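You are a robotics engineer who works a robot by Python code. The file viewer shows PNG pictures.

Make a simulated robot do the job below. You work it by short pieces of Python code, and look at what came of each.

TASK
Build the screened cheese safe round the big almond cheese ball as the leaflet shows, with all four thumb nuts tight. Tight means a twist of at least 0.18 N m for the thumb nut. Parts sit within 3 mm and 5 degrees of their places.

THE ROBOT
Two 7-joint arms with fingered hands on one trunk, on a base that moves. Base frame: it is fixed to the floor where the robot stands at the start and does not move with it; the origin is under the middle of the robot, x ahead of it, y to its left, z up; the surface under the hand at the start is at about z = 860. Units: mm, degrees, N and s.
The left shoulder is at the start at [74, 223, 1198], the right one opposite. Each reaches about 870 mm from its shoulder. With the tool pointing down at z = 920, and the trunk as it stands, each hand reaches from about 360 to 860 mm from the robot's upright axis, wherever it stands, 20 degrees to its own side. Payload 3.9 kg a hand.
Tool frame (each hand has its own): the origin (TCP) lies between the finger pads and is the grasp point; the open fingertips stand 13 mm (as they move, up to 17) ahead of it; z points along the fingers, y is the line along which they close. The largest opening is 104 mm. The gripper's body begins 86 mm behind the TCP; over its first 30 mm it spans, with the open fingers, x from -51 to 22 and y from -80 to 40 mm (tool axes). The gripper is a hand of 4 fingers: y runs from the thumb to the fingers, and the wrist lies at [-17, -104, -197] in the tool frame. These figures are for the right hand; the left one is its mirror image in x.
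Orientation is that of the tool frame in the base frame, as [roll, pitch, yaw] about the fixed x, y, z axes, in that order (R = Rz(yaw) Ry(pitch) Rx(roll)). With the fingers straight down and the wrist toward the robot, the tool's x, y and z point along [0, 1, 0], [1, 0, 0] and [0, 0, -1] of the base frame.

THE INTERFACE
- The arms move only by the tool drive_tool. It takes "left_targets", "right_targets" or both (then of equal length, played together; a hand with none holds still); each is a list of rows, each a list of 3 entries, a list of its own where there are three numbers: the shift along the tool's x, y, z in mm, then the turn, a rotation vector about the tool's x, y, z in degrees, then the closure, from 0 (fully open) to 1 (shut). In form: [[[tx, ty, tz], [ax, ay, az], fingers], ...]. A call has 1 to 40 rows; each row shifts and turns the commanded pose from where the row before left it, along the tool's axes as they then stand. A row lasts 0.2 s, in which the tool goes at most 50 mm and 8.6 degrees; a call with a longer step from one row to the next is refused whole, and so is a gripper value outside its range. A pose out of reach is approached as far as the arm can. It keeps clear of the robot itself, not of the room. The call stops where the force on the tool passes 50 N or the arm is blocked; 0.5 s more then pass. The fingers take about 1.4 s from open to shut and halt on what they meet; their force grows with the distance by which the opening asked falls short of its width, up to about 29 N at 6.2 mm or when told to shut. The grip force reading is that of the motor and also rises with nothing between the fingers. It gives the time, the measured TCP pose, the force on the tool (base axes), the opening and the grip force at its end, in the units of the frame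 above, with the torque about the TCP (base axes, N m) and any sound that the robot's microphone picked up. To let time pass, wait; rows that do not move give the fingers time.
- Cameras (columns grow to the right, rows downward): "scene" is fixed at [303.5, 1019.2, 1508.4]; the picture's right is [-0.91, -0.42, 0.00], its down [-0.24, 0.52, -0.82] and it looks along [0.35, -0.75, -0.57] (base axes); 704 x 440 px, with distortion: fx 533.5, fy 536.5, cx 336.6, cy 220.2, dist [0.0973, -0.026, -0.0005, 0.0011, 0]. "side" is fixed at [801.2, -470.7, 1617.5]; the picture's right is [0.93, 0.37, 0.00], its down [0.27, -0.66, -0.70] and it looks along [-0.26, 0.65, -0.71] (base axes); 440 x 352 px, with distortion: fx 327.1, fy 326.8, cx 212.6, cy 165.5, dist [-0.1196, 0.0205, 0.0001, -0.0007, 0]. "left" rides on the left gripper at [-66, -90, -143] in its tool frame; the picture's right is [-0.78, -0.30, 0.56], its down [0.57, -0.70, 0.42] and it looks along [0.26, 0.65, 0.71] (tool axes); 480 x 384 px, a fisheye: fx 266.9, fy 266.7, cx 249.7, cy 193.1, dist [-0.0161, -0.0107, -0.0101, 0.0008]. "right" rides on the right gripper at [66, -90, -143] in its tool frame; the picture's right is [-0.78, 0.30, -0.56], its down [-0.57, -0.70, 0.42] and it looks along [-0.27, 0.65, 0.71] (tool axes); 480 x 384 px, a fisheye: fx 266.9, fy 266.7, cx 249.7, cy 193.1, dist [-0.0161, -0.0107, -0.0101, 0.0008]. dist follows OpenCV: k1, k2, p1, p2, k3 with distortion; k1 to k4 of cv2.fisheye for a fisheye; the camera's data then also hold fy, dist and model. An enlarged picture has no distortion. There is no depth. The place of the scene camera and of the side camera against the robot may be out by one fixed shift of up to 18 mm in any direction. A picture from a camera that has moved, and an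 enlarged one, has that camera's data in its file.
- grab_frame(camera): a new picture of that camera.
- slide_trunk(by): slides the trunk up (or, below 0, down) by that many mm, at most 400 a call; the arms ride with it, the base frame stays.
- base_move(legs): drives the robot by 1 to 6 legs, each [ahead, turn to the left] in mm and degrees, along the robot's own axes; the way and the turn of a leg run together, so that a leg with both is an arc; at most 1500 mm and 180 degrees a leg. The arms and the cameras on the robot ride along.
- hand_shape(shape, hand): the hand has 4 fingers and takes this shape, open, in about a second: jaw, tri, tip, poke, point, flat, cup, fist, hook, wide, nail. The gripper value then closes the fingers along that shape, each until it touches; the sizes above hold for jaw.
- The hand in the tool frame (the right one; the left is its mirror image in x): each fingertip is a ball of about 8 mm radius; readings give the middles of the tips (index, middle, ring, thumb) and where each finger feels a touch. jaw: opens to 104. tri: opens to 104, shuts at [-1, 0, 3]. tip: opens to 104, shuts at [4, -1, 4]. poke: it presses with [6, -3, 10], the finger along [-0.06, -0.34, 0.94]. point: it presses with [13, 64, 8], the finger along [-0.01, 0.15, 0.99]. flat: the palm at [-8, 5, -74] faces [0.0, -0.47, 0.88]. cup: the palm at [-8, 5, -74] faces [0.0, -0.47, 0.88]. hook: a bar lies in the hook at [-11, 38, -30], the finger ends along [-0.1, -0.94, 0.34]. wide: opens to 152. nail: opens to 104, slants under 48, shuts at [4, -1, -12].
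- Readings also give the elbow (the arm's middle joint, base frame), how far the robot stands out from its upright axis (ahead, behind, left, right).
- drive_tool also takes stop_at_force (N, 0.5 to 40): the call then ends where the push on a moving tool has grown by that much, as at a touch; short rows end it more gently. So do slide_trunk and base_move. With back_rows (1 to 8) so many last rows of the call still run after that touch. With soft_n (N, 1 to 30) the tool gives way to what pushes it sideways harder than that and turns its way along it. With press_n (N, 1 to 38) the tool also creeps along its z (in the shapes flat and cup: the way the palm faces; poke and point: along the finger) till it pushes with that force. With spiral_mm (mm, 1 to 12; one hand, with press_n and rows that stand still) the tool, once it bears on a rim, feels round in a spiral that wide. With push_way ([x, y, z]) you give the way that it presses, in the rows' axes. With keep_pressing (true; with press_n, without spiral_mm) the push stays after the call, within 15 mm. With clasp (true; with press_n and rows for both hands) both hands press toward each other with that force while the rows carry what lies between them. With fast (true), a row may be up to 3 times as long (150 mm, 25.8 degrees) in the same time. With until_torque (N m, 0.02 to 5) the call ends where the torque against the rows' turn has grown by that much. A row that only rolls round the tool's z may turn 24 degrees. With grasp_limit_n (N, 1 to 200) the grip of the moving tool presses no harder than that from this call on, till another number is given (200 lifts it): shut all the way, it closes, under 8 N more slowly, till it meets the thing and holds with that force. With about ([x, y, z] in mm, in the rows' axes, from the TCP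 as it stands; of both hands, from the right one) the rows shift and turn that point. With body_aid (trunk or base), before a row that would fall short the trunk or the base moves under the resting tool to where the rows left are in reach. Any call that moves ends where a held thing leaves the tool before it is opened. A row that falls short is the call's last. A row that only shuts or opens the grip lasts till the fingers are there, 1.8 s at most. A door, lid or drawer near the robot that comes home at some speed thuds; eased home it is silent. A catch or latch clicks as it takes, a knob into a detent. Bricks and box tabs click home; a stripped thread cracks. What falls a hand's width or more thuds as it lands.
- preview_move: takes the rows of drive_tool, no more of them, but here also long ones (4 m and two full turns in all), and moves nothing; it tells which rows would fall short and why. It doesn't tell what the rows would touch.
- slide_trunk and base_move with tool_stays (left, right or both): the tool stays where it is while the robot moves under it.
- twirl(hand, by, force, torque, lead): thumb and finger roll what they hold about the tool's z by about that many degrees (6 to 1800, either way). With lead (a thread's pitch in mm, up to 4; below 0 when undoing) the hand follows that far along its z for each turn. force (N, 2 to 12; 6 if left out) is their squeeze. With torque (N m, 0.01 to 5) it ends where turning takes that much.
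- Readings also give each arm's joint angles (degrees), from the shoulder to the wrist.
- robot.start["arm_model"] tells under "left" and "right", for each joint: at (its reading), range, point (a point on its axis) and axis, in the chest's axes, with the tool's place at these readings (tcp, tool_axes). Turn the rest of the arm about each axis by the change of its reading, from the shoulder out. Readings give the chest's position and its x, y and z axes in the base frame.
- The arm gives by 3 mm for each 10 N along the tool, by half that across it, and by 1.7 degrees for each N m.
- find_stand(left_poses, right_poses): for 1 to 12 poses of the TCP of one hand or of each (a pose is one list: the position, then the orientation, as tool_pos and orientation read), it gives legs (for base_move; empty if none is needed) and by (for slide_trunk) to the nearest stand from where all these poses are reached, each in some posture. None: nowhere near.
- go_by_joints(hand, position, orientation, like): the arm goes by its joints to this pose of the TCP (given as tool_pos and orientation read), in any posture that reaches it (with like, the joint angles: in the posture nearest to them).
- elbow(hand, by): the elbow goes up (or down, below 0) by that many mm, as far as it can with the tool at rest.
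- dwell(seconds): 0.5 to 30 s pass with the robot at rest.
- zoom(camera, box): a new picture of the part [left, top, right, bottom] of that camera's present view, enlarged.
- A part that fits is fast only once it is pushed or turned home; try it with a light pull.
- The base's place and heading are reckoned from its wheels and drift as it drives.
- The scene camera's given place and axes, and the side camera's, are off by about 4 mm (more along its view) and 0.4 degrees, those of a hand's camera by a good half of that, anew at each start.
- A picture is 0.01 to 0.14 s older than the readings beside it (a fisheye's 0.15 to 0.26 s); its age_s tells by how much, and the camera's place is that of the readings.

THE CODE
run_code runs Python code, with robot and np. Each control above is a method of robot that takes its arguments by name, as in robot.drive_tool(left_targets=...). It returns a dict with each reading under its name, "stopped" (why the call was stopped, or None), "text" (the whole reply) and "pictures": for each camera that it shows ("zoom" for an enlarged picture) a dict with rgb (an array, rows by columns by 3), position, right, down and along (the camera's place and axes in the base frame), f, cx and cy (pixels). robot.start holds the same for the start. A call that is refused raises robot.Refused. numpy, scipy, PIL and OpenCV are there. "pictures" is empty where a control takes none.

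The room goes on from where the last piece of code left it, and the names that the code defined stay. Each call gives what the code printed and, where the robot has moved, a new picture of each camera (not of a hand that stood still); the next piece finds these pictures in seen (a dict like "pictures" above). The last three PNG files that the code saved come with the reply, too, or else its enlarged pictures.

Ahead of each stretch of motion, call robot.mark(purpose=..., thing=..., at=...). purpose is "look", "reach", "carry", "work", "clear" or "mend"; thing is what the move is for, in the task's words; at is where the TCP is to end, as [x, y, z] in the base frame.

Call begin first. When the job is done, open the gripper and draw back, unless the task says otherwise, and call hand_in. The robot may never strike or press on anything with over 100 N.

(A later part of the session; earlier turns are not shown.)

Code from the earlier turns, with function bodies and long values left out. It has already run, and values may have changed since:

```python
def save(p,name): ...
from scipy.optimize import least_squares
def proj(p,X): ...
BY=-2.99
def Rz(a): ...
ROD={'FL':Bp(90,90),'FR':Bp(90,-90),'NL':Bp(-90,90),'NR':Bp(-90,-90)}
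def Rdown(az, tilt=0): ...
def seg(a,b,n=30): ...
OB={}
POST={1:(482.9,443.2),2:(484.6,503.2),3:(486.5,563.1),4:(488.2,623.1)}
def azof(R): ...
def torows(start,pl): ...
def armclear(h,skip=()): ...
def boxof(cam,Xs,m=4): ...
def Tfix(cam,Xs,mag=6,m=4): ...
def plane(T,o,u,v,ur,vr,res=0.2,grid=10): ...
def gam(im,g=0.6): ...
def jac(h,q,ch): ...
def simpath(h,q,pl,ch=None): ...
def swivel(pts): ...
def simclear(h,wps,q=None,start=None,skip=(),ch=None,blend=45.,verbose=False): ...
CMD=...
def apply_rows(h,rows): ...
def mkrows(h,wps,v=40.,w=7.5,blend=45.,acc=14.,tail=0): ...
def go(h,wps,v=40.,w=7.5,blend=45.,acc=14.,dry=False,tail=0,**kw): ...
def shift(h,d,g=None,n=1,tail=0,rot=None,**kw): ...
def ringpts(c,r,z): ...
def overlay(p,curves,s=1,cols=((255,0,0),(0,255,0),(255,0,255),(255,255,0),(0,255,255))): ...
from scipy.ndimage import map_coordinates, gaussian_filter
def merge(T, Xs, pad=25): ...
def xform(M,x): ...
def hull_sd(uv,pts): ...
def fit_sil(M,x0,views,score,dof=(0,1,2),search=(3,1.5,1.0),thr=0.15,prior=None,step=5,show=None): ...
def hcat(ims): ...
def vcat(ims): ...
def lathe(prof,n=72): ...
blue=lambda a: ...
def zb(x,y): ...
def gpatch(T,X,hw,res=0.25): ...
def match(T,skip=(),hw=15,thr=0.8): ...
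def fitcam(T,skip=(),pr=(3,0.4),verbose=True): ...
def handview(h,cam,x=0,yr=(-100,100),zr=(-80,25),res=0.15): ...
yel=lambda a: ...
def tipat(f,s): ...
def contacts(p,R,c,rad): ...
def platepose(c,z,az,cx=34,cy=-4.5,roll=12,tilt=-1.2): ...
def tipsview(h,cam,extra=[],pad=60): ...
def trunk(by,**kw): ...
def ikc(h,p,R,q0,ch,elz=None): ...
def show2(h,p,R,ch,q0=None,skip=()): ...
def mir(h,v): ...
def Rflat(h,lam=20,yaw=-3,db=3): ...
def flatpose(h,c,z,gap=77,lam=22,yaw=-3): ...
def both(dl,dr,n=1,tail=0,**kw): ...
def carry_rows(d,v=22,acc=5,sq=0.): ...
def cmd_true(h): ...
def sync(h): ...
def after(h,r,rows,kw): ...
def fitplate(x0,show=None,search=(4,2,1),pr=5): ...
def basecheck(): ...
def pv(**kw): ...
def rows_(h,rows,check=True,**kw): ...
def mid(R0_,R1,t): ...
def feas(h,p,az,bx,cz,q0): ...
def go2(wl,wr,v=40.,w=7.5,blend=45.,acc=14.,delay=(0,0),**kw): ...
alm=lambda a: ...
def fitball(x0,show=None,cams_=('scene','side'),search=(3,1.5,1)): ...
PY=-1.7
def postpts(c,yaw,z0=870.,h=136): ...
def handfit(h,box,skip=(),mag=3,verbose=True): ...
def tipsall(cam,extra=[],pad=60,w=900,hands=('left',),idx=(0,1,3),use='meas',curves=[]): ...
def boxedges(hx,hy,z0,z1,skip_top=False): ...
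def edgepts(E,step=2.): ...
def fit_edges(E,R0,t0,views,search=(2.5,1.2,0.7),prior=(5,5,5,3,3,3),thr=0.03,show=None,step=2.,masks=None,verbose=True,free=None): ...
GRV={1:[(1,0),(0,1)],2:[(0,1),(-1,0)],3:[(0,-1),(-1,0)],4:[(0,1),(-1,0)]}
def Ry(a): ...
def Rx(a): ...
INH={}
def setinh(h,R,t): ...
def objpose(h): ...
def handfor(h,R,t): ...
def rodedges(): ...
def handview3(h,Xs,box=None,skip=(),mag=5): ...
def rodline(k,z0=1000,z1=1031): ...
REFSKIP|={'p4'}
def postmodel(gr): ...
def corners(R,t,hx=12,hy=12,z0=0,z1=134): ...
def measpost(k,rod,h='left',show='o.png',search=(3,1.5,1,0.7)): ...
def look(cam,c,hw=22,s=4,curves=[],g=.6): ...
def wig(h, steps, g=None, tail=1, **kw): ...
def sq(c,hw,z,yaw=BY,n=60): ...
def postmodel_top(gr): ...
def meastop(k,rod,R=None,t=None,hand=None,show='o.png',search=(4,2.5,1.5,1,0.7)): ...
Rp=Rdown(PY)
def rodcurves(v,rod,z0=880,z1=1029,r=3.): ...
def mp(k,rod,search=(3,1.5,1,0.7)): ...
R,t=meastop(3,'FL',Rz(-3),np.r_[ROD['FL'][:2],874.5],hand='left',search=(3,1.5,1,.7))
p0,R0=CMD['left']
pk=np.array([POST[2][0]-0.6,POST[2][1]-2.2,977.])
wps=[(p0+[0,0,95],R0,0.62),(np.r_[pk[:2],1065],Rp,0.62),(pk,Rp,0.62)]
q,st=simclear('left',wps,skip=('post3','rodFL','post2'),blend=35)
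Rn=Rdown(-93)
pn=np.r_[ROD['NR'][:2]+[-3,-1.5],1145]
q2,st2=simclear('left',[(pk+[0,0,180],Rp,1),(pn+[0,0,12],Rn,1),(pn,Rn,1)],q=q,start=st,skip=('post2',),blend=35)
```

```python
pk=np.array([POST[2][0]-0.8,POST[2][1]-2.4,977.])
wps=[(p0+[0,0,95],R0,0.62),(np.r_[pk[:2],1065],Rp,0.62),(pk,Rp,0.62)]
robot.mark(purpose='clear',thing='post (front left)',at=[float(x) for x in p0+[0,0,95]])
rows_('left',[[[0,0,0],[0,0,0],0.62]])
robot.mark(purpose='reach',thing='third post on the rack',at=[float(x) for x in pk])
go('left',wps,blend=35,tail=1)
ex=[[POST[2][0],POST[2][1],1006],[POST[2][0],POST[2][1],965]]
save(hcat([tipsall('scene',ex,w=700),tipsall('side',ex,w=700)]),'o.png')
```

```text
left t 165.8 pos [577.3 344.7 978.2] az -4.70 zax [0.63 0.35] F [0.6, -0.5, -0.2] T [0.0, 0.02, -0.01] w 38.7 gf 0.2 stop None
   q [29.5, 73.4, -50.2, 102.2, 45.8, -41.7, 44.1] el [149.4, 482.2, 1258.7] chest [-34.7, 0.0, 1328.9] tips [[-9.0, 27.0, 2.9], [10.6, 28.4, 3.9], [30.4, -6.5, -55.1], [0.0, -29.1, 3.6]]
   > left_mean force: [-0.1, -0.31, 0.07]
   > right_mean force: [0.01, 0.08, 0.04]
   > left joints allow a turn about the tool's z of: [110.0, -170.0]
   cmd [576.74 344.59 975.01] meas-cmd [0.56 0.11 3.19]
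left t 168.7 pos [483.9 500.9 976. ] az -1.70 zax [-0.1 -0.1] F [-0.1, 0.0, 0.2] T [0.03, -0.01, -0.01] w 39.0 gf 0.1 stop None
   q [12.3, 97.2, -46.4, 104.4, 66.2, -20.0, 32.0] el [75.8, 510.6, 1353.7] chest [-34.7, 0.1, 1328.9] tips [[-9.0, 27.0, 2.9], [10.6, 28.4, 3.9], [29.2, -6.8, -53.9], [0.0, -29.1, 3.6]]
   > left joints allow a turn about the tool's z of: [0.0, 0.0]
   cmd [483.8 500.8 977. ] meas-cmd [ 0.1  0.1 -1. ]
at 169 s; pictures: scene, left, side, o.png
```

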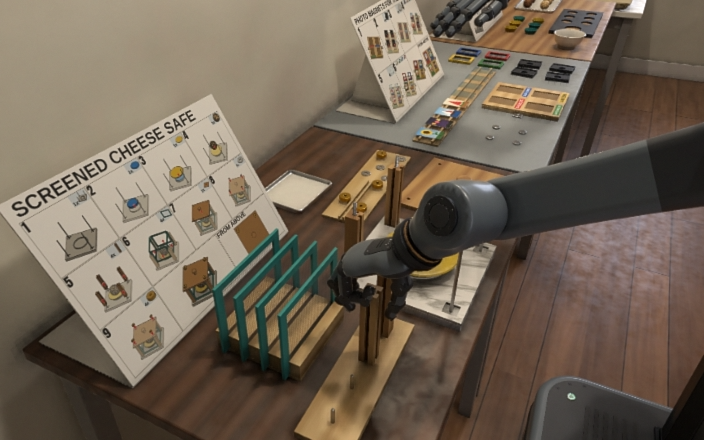

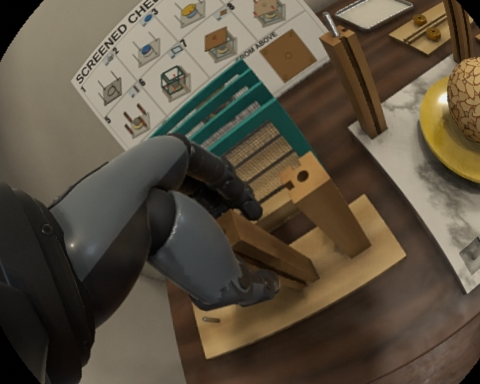

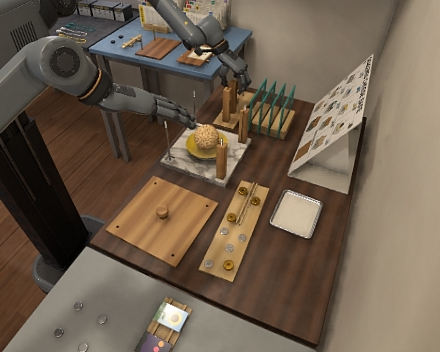

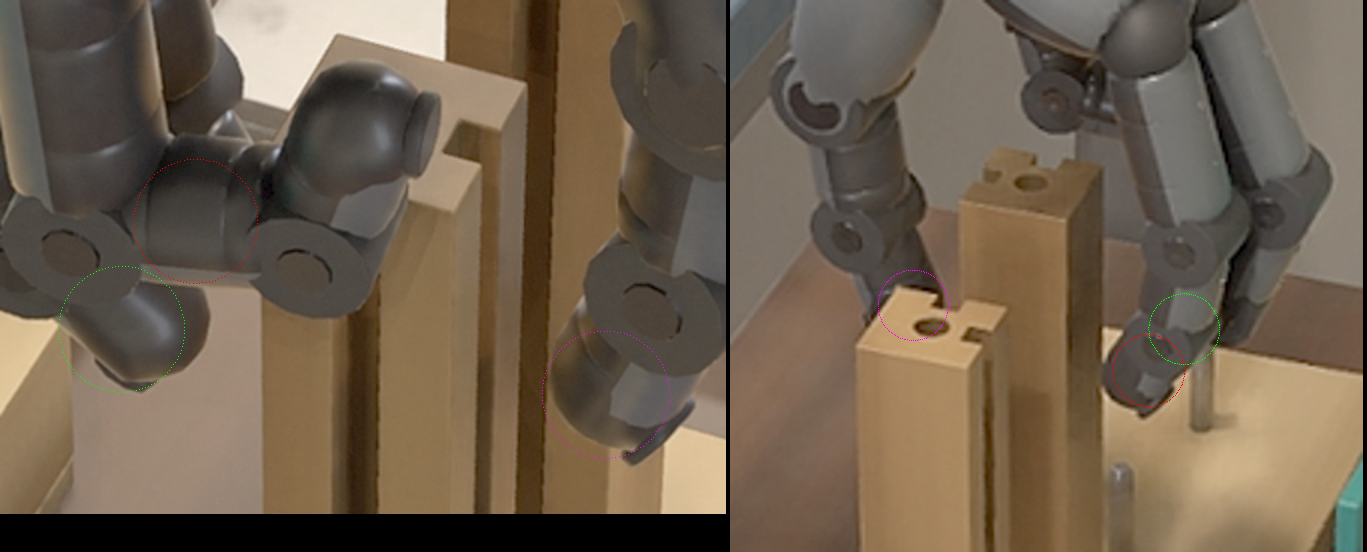

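```python
rows_('left',[[[0,0,0],[0,0,0],1.0]],grasp_limit_n=12)
REFSKIP.add('p2')
setinh('left',Rz(PY),np.r_[POST[2],872.])
ROD['r2']=np.r_[POST[2],0.]
R,t,R2,t2=mp(2,'r2')
print(INH['left'])
```

```text
left t 170.0 pos [484.2 501.  976.2] az -1.70 zax [-0.  -0.1] F [0.3, -0.4, -0.7] T [0.01, -0.05, 0.0] w 20.2 gf 12.7 stop None
   q [12.3, 97.2, -46.4, 104.5, 66.1, -20.0, 32.1] el [75.8, 510.6, 1353.7] chest [-34.6, 0.2, 1328.9] tips [[-8.9, 15.8, 2.5], [11.3, 15.2, 2.9], [30.4, -7.7, -56.2], [0.1, -15.7, 2.4]]
   > left_mean force: [0.15, 0.11, 0.08]
   > left_touch: [[-7.4, 9.0, 3.2], [10.3, 8.6, 3.4], -, [0.1, -11.3, 1.2]]
   > right_mean force: [-0.04, -0.08, -0.01]
   > left joints allow a turn about the tool's z of: [0.0, 0.0]
   cmd [483.8 500.8 977. ] meas-cmd [ 0.4  0.2 -0.8]
cam fit [ 1.06  1.13  1.43 -0.39 -0.03  0.05] n 13 inl 12 med 0.28
origin [484.86 503.73 872.43] rot [-0.   -1.47 -0.35] inl [(431, 486), (131, 188), (233, 317)]
bottom minus rod [  0.26   0.53 872.43]
  top [  -3.18    0.55 1006.39]
origin [485.13 502.75 873.09] rot [-0.08 -1.45 -0.24] inl [(441, 500), (131, 189)]
  fixed only [  0.53  -0.45 873.09] [  -2.87   -0.26 1007.04]
(array([[ 0.02,  1.  , -0.  ],
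       [ 1.  , -0.02, -0.03],
       [-0.03,  0.  , -1.  ]]), array([  2.96,   0.97, 104.57]))
at 170 s; pictures: scene, left, side, o.png
```

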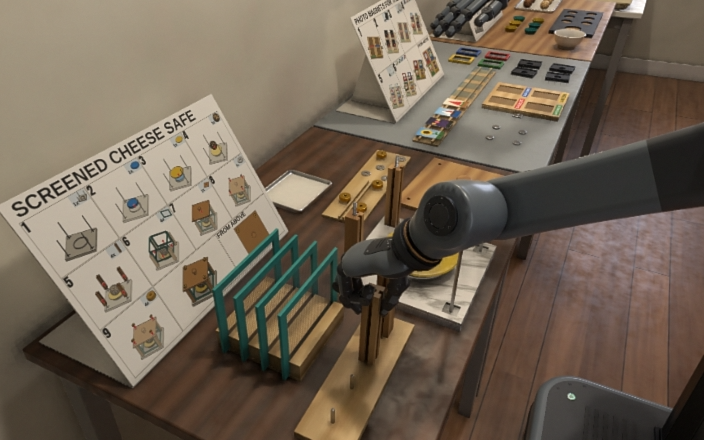

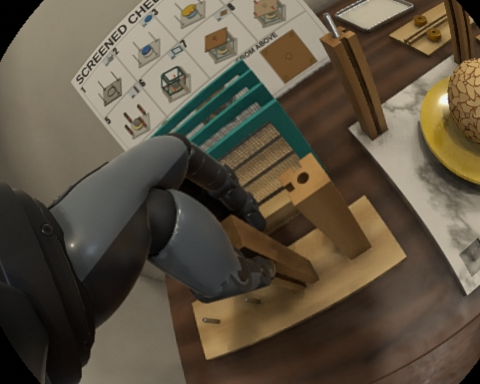

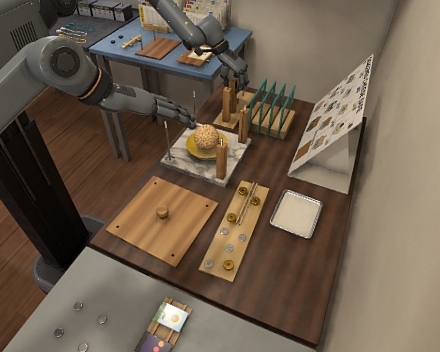

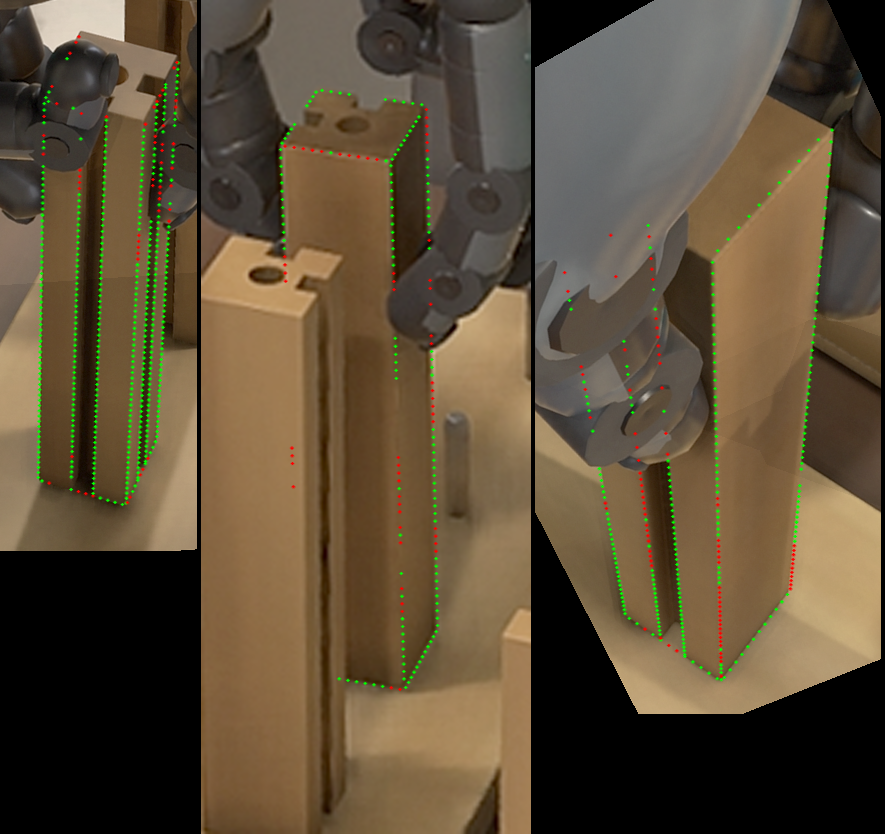

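```python
def handfor2(h,R,t,off0,off1):
    Ri,ti=INH[h]; ti=ti-CMD[h][1].T@np.array(off0); Rc=R@Ri.T
    return np.array(t,float)-Rc@ti-np.array(off1),Rc
p0,R0=CMD['left']
ph,Rh=handfor2('left',Rz(BY-90),np.r_[ROD['NR'][:2],1039.],[1.9,1.5,0],[2.5,1.5,0])
print(ph,azof(Rh),Rh[:,2]*57.3)
wps=[(p0+[0,0,40],R0,1.),(p0+[0,0,182],R0,1.),(ph+[0,0,16],Rh,1.),(ph,Rh,1.)]
simclear('left',wps,skip=('post2',),blend=35)
robot.mark(purpose='carry',thing='third post to the near-right rod',at=[float(x) for x in ph-[0,0,165]])
go('left',wps,blend=35,tail=2)
setinh('left',Rz(BY-90),np.r_[ROD['NR'][:2],1039.])
R,t,R2,t2=mp(2,'NR',search=(5,3,1.5,1,0.7))
```

```text
[ 383.37  172.77 1143.51] -94.33775573071816 [  0.08   1.47 -57.28]
 clear [(55, 'post1', 'knuck', [484.0, 501.0, 986.0]), (67, 'scr1', 'knuck', [484.0, 501.0, 986.0]), (95, 'scr2', 'knuck', [484.0, 501.0, 986.0])] 
  end q [ 45.  90. -38. 132. 122. -64. -46.] el [ 139.  497. 1362.] margins [ 79.  25. 101.  12.  33.  50. 126.]
left t 174.5 pos [ 381.9  173.4 1143.4] az -94.30 zax [0.2  1.29] F [0.8, -0.3, -0.3] T [0.01, 0.01, 0.0] w 15.7 gf 12.1 stop None
   q [46.4, 91.2, -39.3, 132.1, 122.5, -63.1, -46.5] el [135.3, 495.5, 1368.3] chest [-35.2, 0.8, 1328.1] tips [[-7.7, 13.4, 3.9], [11.4, 13.9, 4.0], [30.0, -4.3, -63.6], [1.5, -17.2, 1.7]]
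   > left_mean force: [0.31, -0.03, -0.74]
   > left_touch: [[-8.0, 9.2, 4.3], [11.5, 7.6, 4.0], -, [0.8, -12.1, 1.3]]
   > right_mean force: [0.04, -0.07, -0.35]
   > left joints allow a turn about the tool's z of: [160.0, -30.0]
   cmd [ 383.37  172.77 1143.51] meas-cmd [-1.47  0.63 -0.11]
cam fit [-0.88  2.44  0.72  0.09  0.31 -0.06] n 23 inl 19 med 0.13
origin [ 393.3   176.08 1038.97] rot [  3.29   0.06 -93.18] inl [(269, 354), (117, 193), (267, 314)]
bottom minus rod [   5.82   -1.64 1038.97]
  top [  -1.87   -1.35 1172.75]
origin [ 393.2   178.35 1038.53] rot [  3.15   1.29 -93.23] inl [(289, 359), (143, 201)]
  fixed only [   5.72    0.63 1038.53] [  -1.79   -1.97 1172.3 ]
at 175 s; pictures: scene, left, side, o.png
```

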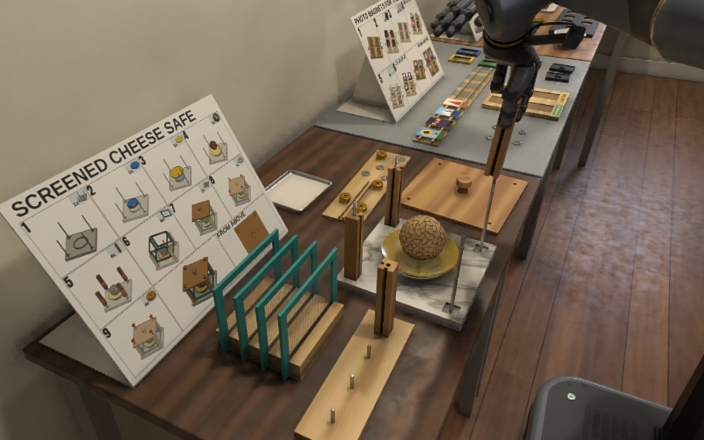

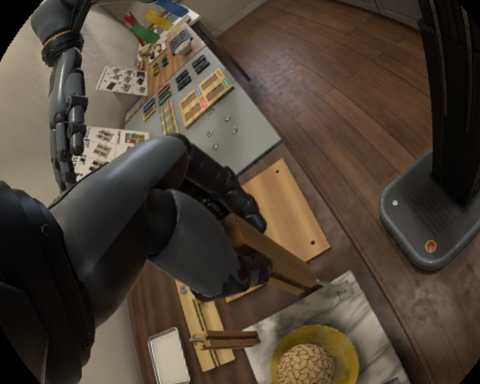

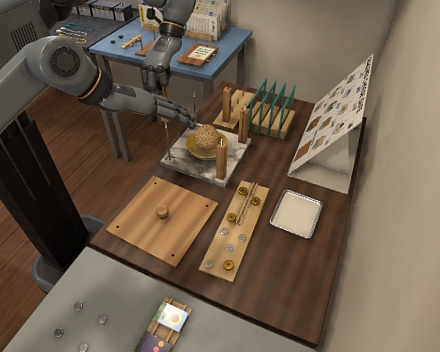

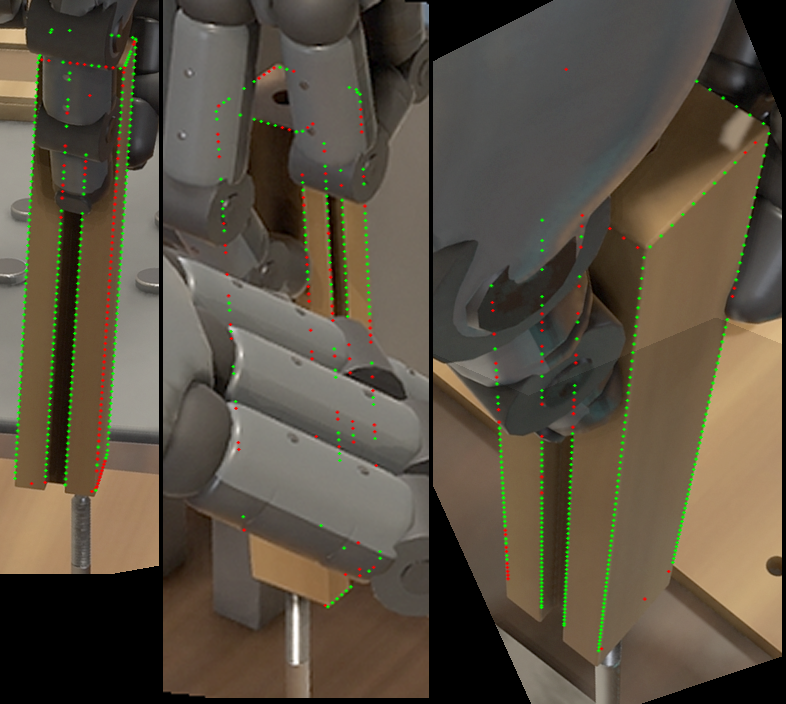

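```python
ph,Rh=handfor('left',Rz(BY-90),np.r_[ROD['NR'][:2],1034.5])
print(ph,Rh[:,2]*57.3)
go('left',[(ph,Rh,1.)],v=10,w=2,acc=6,tail=2)
def rodoff(v,rod,z0,z1,r=3.):
    # lateral offset (mm) of the rod's outline in view v against the model; returns direction u and a line fit over z
    c=ROD[rod]; a=np.array(v['position'])[:2]-c[:2]; a/=np.linalg.norm(a); u=np.array([-a[1],a[0],0])
    g=gaussian_filter(np.log(v['rgb'].astype(float)+12),(0.9,0.9,0)); ks=np.arange(-6,6.01,.05); out=[]
    for z in np.arange(z0,z1,2.):
        pr=0
        for dz in(-.7,0,.7):
            uv=proj(v,c+[0,0,z+dz]+ks[:,None]*u); pr=pr+np.stack([map_coordinates(g[...,k],[uv[:,1],uv[:,0]],order=1,mode='nearest') for k in range(3)],-1)
        gr=np.r_[0,0,0,np.linalg.norm(pr[6:]-pr[:-6],axis=1),0,0,0]; n=int(round(2*r/.05)); s=np.sqrt(gr[:-n]*gr[n:]); i=s.argmax(); out.append((z,ks[i]+r))
    out=np.array(out); f=least_squares(lambda x:x[0]+x[1]*(out[:,0]-z1)/100-out[:,1],[np.median(out[:,1]),0],loss='cauchy',f_scale=.15)
    return u,f.x,(np.abs(f.fun)<.2).mean()
def mp2(k,rod,cams=('scene','side'),search=(3,1.5,1,0.7),h='left',zr=(885,1005)):
    R,t=objpose(h); Xs=np.vstack([corners(R,t),t-[0,0,25]]); Xr=np.array([np.r_[ROD[rod][:2],z]+[i,j,0] for z in(875,1035) for i in(-9,9) for j in(-9,9)])
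    V=[merge(Tfix(c,Xs,m=6),Xs,30) for c in cams]; V.append(handview3(h,np.vstack([Xs,Xr]))[0])
    if zr:
        u,x,fr=rodoff(V[-1],rod,*zr); print('rod in hand view',u,x,fr)
        if fr>.5: V[-1]=dict(V[-1]); V[-1]['position']=np.array(V[-1]['position'])-u*(x[0]+x[1]*(t[2]-zr[1])/100)
    R,t=fit_edges(postmodel(GRV[k]),R,t,V,show='o.png',search=search); setinh(h,R,t); print('bottom minus rod',t-ROD[rod],'top',t+R[:,2]*134-ROD[rod]); return R,t,V
R,t,V=mp2(2,'NR')
```

```text
[ 383.58  174.17 1139.43] [ -3.21   1.58 -57.19]
left t 175.8 pos [ 384.3  173.6 1140. ] az -94.27 zax [-3.41  1.35] F [0.0, 0.4, -0.4] T [-0.02, 0.01, -0.02] w 15.6 gf 12.2 stop None
   q [47.2, 88.5, -40.3, 129.3, 123.2, -66.4, -45.6] el [145.1, 491.4, 1359.7] chest [-35.0, 0.8, 1328.1] tips [[-7.7, 13.4, 3.9], [11.4, 13.9, 4.0], [30.0, -4.3, -63.6], [1.5, -17.2, 1.7]]
   > left_mean force: [0.19, 0.08, -0.46]
   > left_touch: [[-8.2, 9.8, 4.4], [11.1, 7.5, 3.8], -, [1.0, -12.2, 1.5]]
   > right_mean force: [0.31, -0.01, -0.12]
   > left joints allow a turn about the tool's z of: [160.0, -30.0]
   cmd [ 383.58  174.17 1139.43] meas-cmd [ 0.72 -0.57  0.57]
cam fit [-0.7   1.84  1.37  0.11  0.13 -0.03] n 18 inl 15 med 0.22
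rod in hand view [-0.85 -0.52  0.  ] [-0.04  0.31] 0.6166666666666667
origin [ 387.81  179.49 1034.46] rot [ -0.19   1.18 -93.45] inl [(293, 361), (101, 192), (237, 324)]
bottom minus rod [   0.34    1.78 1034.46] top [   0.62   -1.   1168.44]
at 176 s; pictures: scene, left, side, o.png
```

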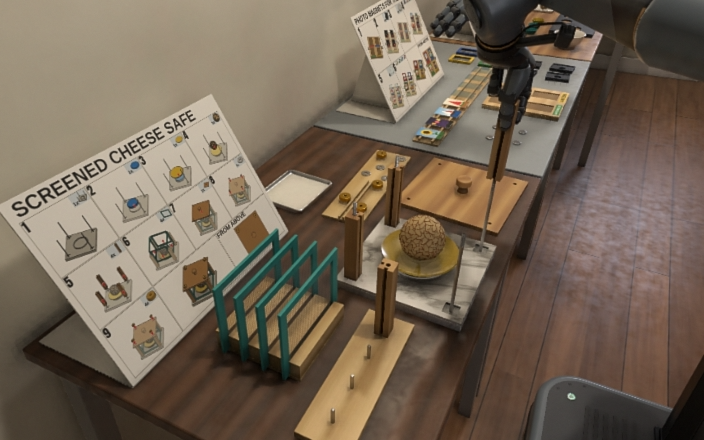

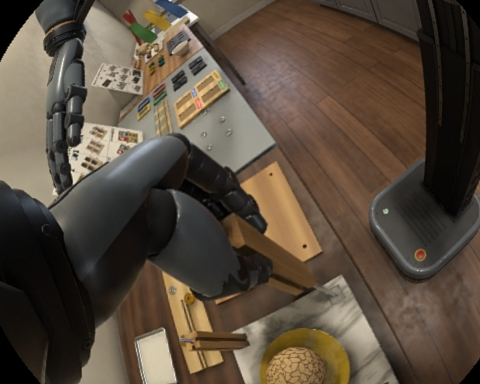

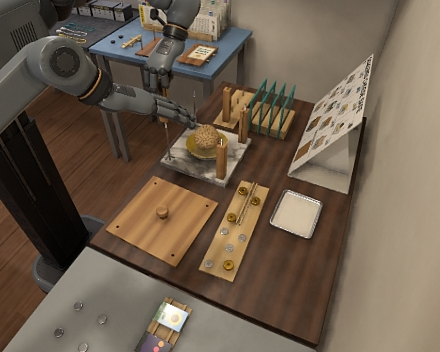

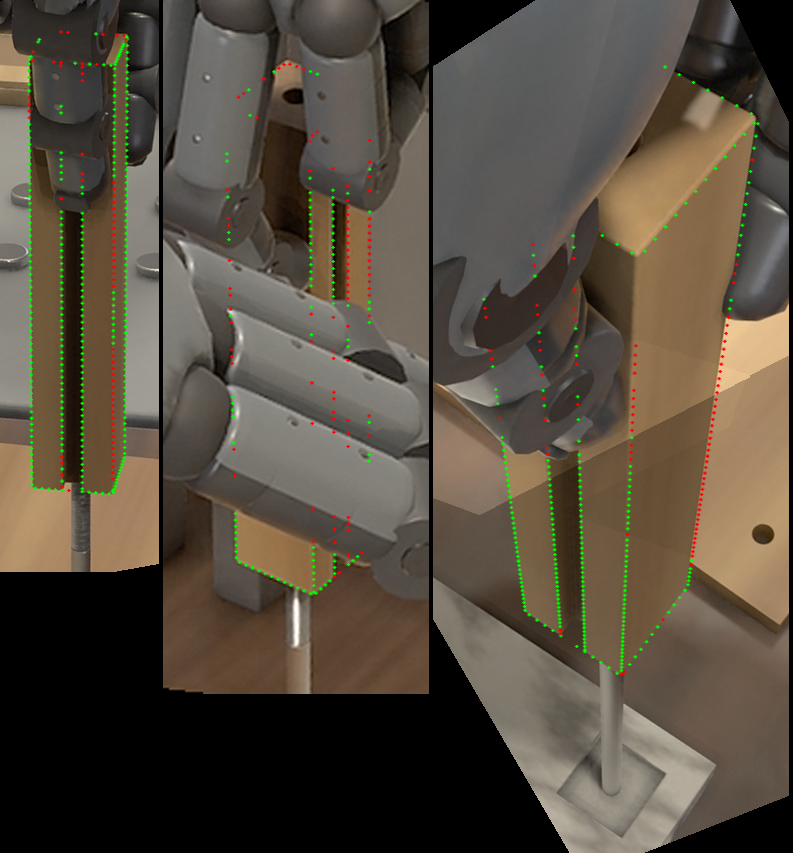

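```python
wig('left',[([-0.1,0.1,-0.5],[-0.5,0,0.2])]*2+[([0,0,0],[0,0,0])]+[([0,0,-4.5],[0,0,0])]*4,tail=1,stop_at_force=3)
R,t,V=mp2(2,'NR',zr=(885,985))
```

```text
resync; cmd was [ 383.38  174.37 1120.43]
left t 177.4 pos [ 384.4  174.4 1135.9] az -93.91 zax [-3.28  0.42] F [-0.2, 0.3, -0.1] T [-0.02, 0.03, 0.02] w 15.0 gf 12.3 stop stopped in row 5 (left hand): the force on the tool changed by as much as was asked; the commanded pose now lies on the row's line, as far along as the tool got
   q [46.1, 88.9, -40.1, 129.1, 123.9, -65.5, -46.6] el [147.7, 495.5, 1357.7] chest [-34.8, 0.9, 1328.1] tips [[-8.1, 14.0, 2.7], [11.4, 13.9, 4.0], [30.0, -4.3, -63.6], [1.5, -17.2, 1.7]]
   > left_touch: [[-8.6, 8.2, 3.2], [11.1, 7.8, 3.3], -, [0.5, -13.9, 0.7]]
   > left joints allow a turn about the tool's z of: [160.0, -30.0]
   > stopped in row 5 (left hand): the force on the tool changed by as much as was asked; the commanded pose now lies on the row's line, as far along as the tool got
   cmd [ 382.91  174.28 1136.72] meas-cmd [ 1.49  0.12 -0.82]
cam fit [-0.43  2.31  0.33  0.05  0.27  0.04] n 18 inl 15 med 0.19
rod in hand view [-0.86 -0.51  0.  ] [0.02 0.62] 0.74
origin [ 386.5   179.88 1031.16] rot [ -0.96   0.5  -93.26] inl [(290, 361), (105, 212), (265, 330)]
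bottom minus rod [  -0.97    2.16 1031.16] top [   1.2     0.87 1165.13]
at 177 s; pictures: scene, left, side, o.png
```

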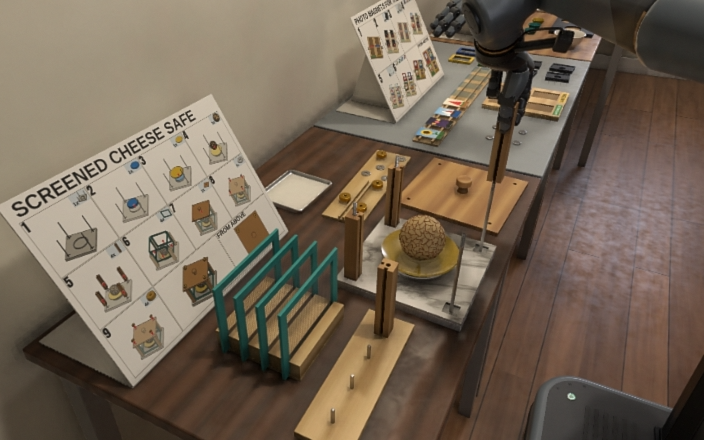

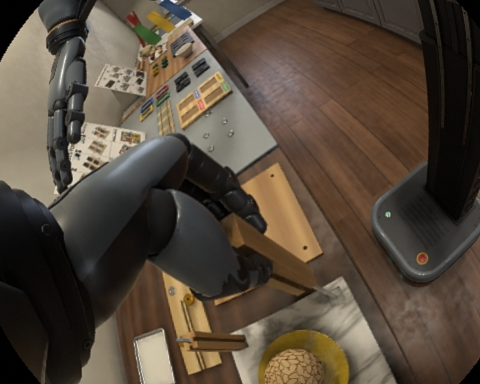

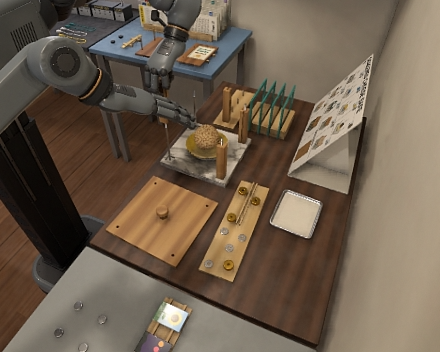

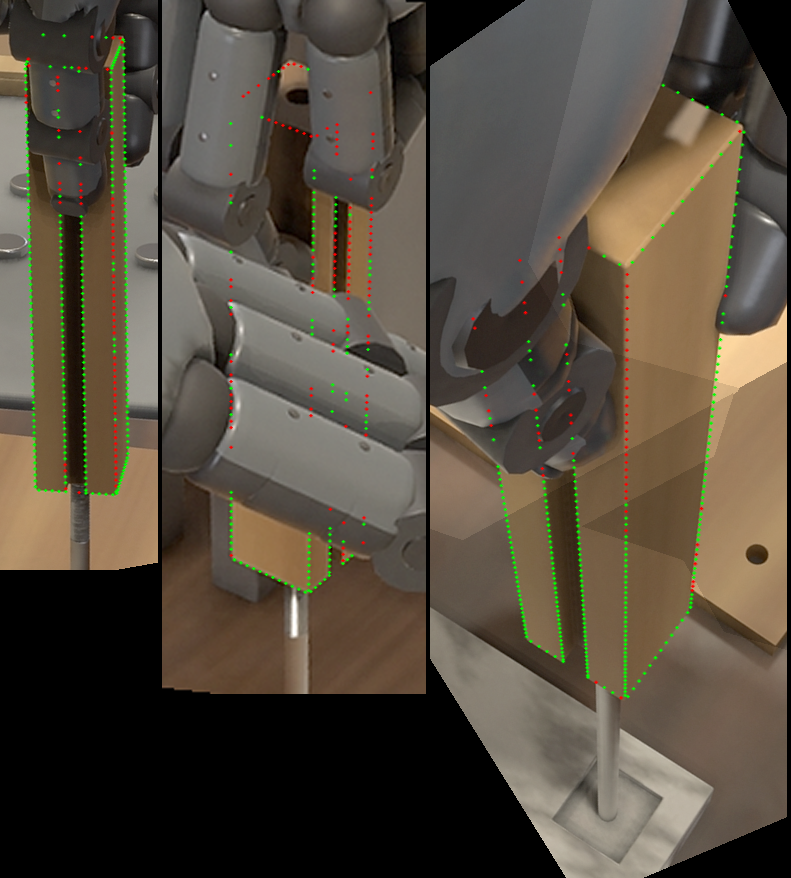

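```python
wig('left',[([0.2,-0.3,1.0],[0,0,0]),([0.7,-1.9,0.2],[0,0,0])],tail=2)
R,t,V=mp2(2,'NR',zr=(885,985))
```

```text
left t 178.2 pos [ 385.3  171.4 1137.1] az -93.91 zax [-3.28  0.42] F [0.4, -0.5, 0.2] T [0.02, -0.05, 0.02] w 15.0 gf 12.3 stop None
   q [46.5, 88.4, -40.1, 128.9, 123.6, -65.7, -46.1] el [148.5, 496.8, 1356.5] chest [-35.2, 0.7, 1328.1] tips [[-8.1, 14.0, 2.7], [11.4, 13.9, 4.0], [30.0, -4.3, -63.6], [1.5, -17.2, 1.7]]
   > left_mean force: [-0.33, 0.08, -0.56]
   > left_touch: [[-7.5, 8.3, 3.3], [11.1, 8.2, 3.2], -, [0.3, -12.3, 1.1]]
   > right_mean force: [-0.1, -0.34, -0.2]
   > left joints allow a turn about the tool's z of: [160.0, -30.0]
   cmd [ 383.81  172.08 1137.92] meas-cmd [ 1.49 -0.68 -0.82]
cam fit [ 0.6   2.71  0.15  0.05  0.17 -0.02] n 18 inl 15 med 0.18
rod in hand view [-0.86 -0.51  0.  ] [0.   0.55] 0.78
origin [ 387.83  177.65 1032.66] rot [ -0.76   0.66 -93.36] inl [(270, 363), (111, 203), (217, 330)]
bottom minus rod [   0.35   -0.07 1032.66] top [   2.03   -1.71 1166.64]
at 178 s; pictures: scene, side, o.png
```

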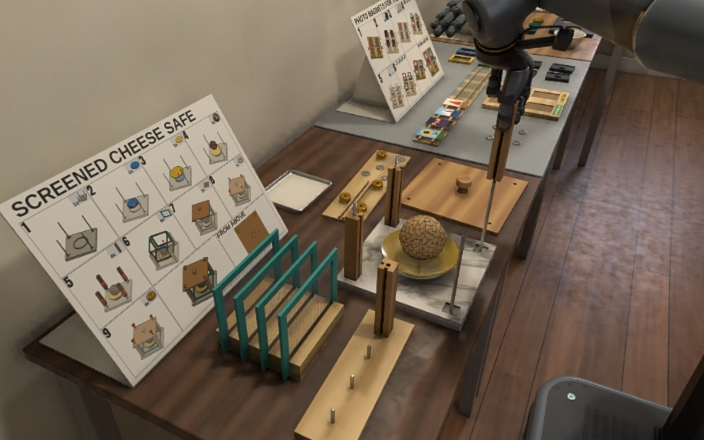

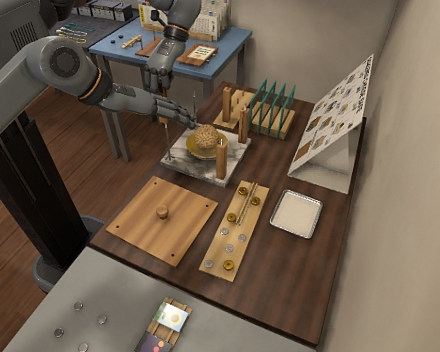

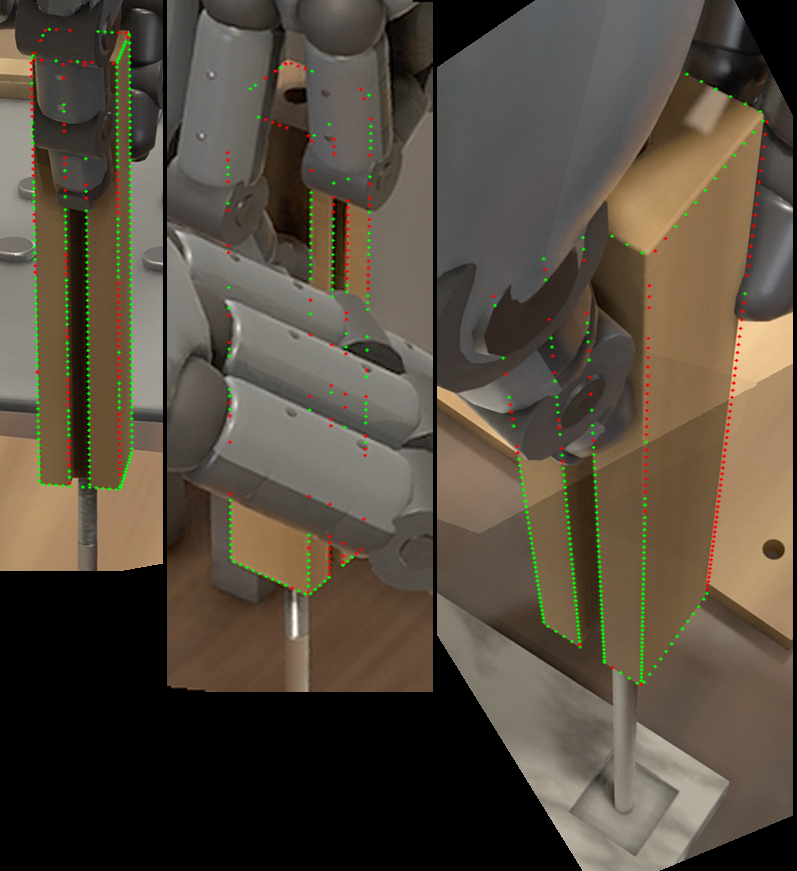

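```python
r=shift('left',[0,0,-12],n=3,stop_at_force=3)
if not r['stopped']:
    ph,Rh=handfor('left',Rz(BY-90),np.r_[ROD['NR'][:2]+[0.1,-0.3],880.5])
    go('left',[(ph+[0,0,115],Rh,1.),(ph,Rh,1.)],v=28,acc=10,tail=2)
    R,t,V=mp2(2,'NR',zr=None)
    R2,t2=fit_edges(postmodel(GRV[2]),R,t,V[:2],search=(1.5,1,.7)); print('  fixed only',t2-ROD['NR'],t2+R2[:,2]*134-ROD['NR'])
```

```text
left t 179.3 pos [ 384.3  172.2 1126.9] az -93.91 zax [-3.28  0.42] F [-0.5, 0.3, 0.1] T [0.06, 0.03, 0.02] w 16.4 gf 12.0 stop None
   q [45.4, 87.8, -41.0, 129.0, 122.2, -64.8, -46.6] el [148.5, 494.7, 1351.5] chest [-35.1, 0.8, 1328.1] tips [[-8.1, 14.0, 2.7], [10.6, 13.7, 3.1], [30.0, -4.3, -63.6], [-0.4, -16.5, 2.3]]
   > left_touch: [[-8.1, 8.1, 3.7], [11.3, 8.0, 2.8], -, [0.7, -13.1, 1.1]]
   > left joints allow a turn about the tool's z of: [160.0, -30.0]
   cmd [ 383.81  172.08 1125.92] meas-cmd [0.49 0.12 0.98]
  resync; cmd was [382.26 173.11 985.76]
left t 180.9 pos [ 388.9  173.6 1069.5] az -93.11 zax [-1.89  0.3 ] F [-3.7, 0.8, -0.4] T [0.0, 0.15, -0.02] w 16.4 gf 11.5 stop stopped in row 6 (left hand): the force on the tool passed its limit at 57 N (the readings are from after the stop); the commanded pose is now the measured one
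   q [39.8, 85.2, -44.5, 129.0, 113.7, -59.0, -48.5] el [145.4, 491.9, 1330.4] chest [-32.2, -0.2, 1328.3] tips [[-8.1, 14.0, 2.7], [10.6, 13.7, 3.1], [30.0, -4.3, -63.6], [-1.8, -16.9, 3.5]]
   > left_touch: [[-8.0, 7.7, 2.5], [10.2, 8.8, 3.1], -, [-2.6, -14.2, 0.5]]
   > left joints allow a turn about the tool's z of: [160.0, -40.0]
   > stops so far: 1, the hardest at 57 N
   > stopped in row 6 (left hand): the force on the tool passed its limit at 57 N (the readings are from after the stop); the commanded pose is now the measured one
   cmd [ 389.1   173.58 1071.12] meas-cmd [-0.2   0.02 -1.62]
cam fit [-3.1   3.29 -1.35  0.08  0.11  0.2 ] n 2 inl 2 med 0.01
origin [394.6  179.01 964.92] rot [  1.24  -1.08 -95.08] inl [(85, 150), (62, 133), (96, 173)]
bottom minus rod [  7.12   1.29 964.92] top [   4.46    4.06 1098.87]
origin [393.21 181.95 964.66] rot [  0.45   0.25 -97.72] inl [(122, 184), (57, 128)]
  fixed only [  5.73   4.24 964.66] [   4.6     3.79 1098.66]
at 181 s; hardest force stop 57 N; pictures: scene, left, side, o.png
```

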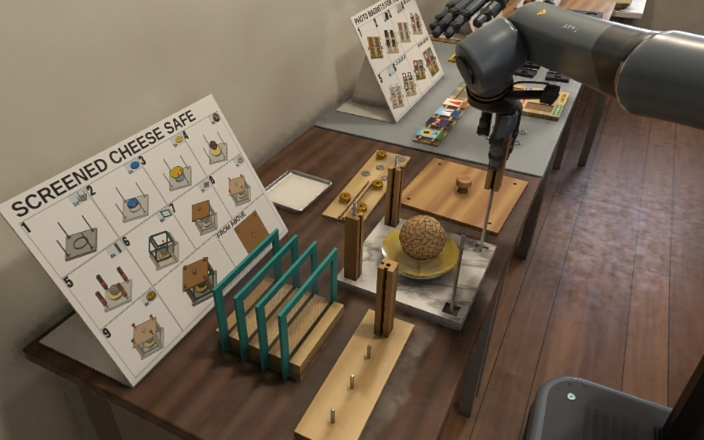

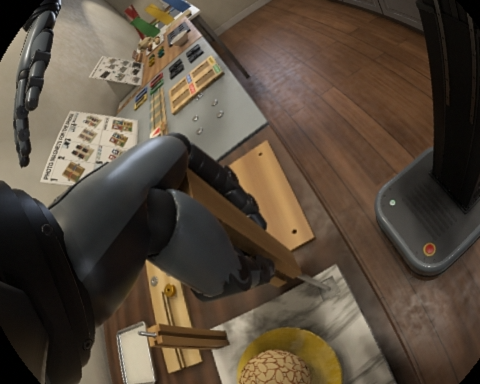

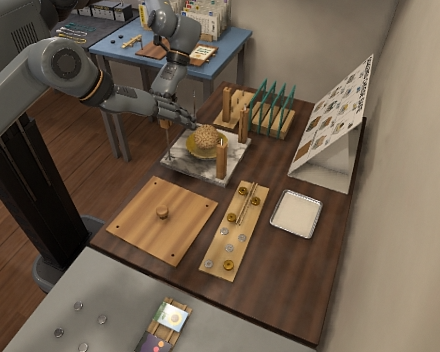

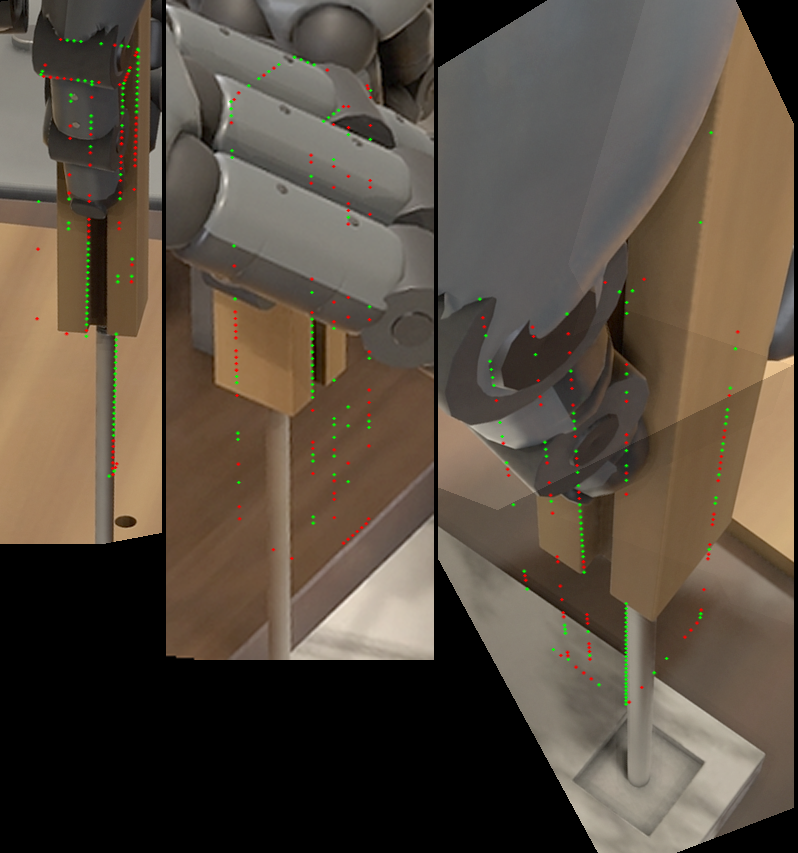

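```python
basecheck()
Xs=np.array([np.r_[ROD['NR'][:2],z]+[i,j,0] for z in(990,1160) for i in(-22,22) for j in(-22,22)])
V=[merge(Tfix(c,Xs,m=6),Xs,30) for c in('scene','side')]
ims=[]
for v in V:
    v=dict(v); v['rgb']=gam(v['rgb']); ims.append(overlay(v,rodcurves(v,'NR',950),2))
save(hcat(ims),'o2.png')
R,t=fit_edges(postmodel(GRV[2]),Rz(-93),np.r_[ROD['NR'][:2],1012.],V,search=(8,5,3,1.5,1,.7),show='o.png'); print(t-ROD['NR'],t+R[:,2]*134-ROD['NR'])
```

```text
scene 7 median shift [-0.11 -0.09  0.  ] spread [0.62 0.81 0.  ]
side 16 median shift [-0.17  0.13  0.  ] spread [0.28 0.14 0.  ]
origin [ 388.19  178.84 1013.22] rot [ -0.33   2.7  -92.6 ] inl [(180, 289), (99, 157)]
[   0.71    1.12 1013.22] [   1.2    -5.23 1147.07]
at 181 s; pictures: o2.png, o.png
```

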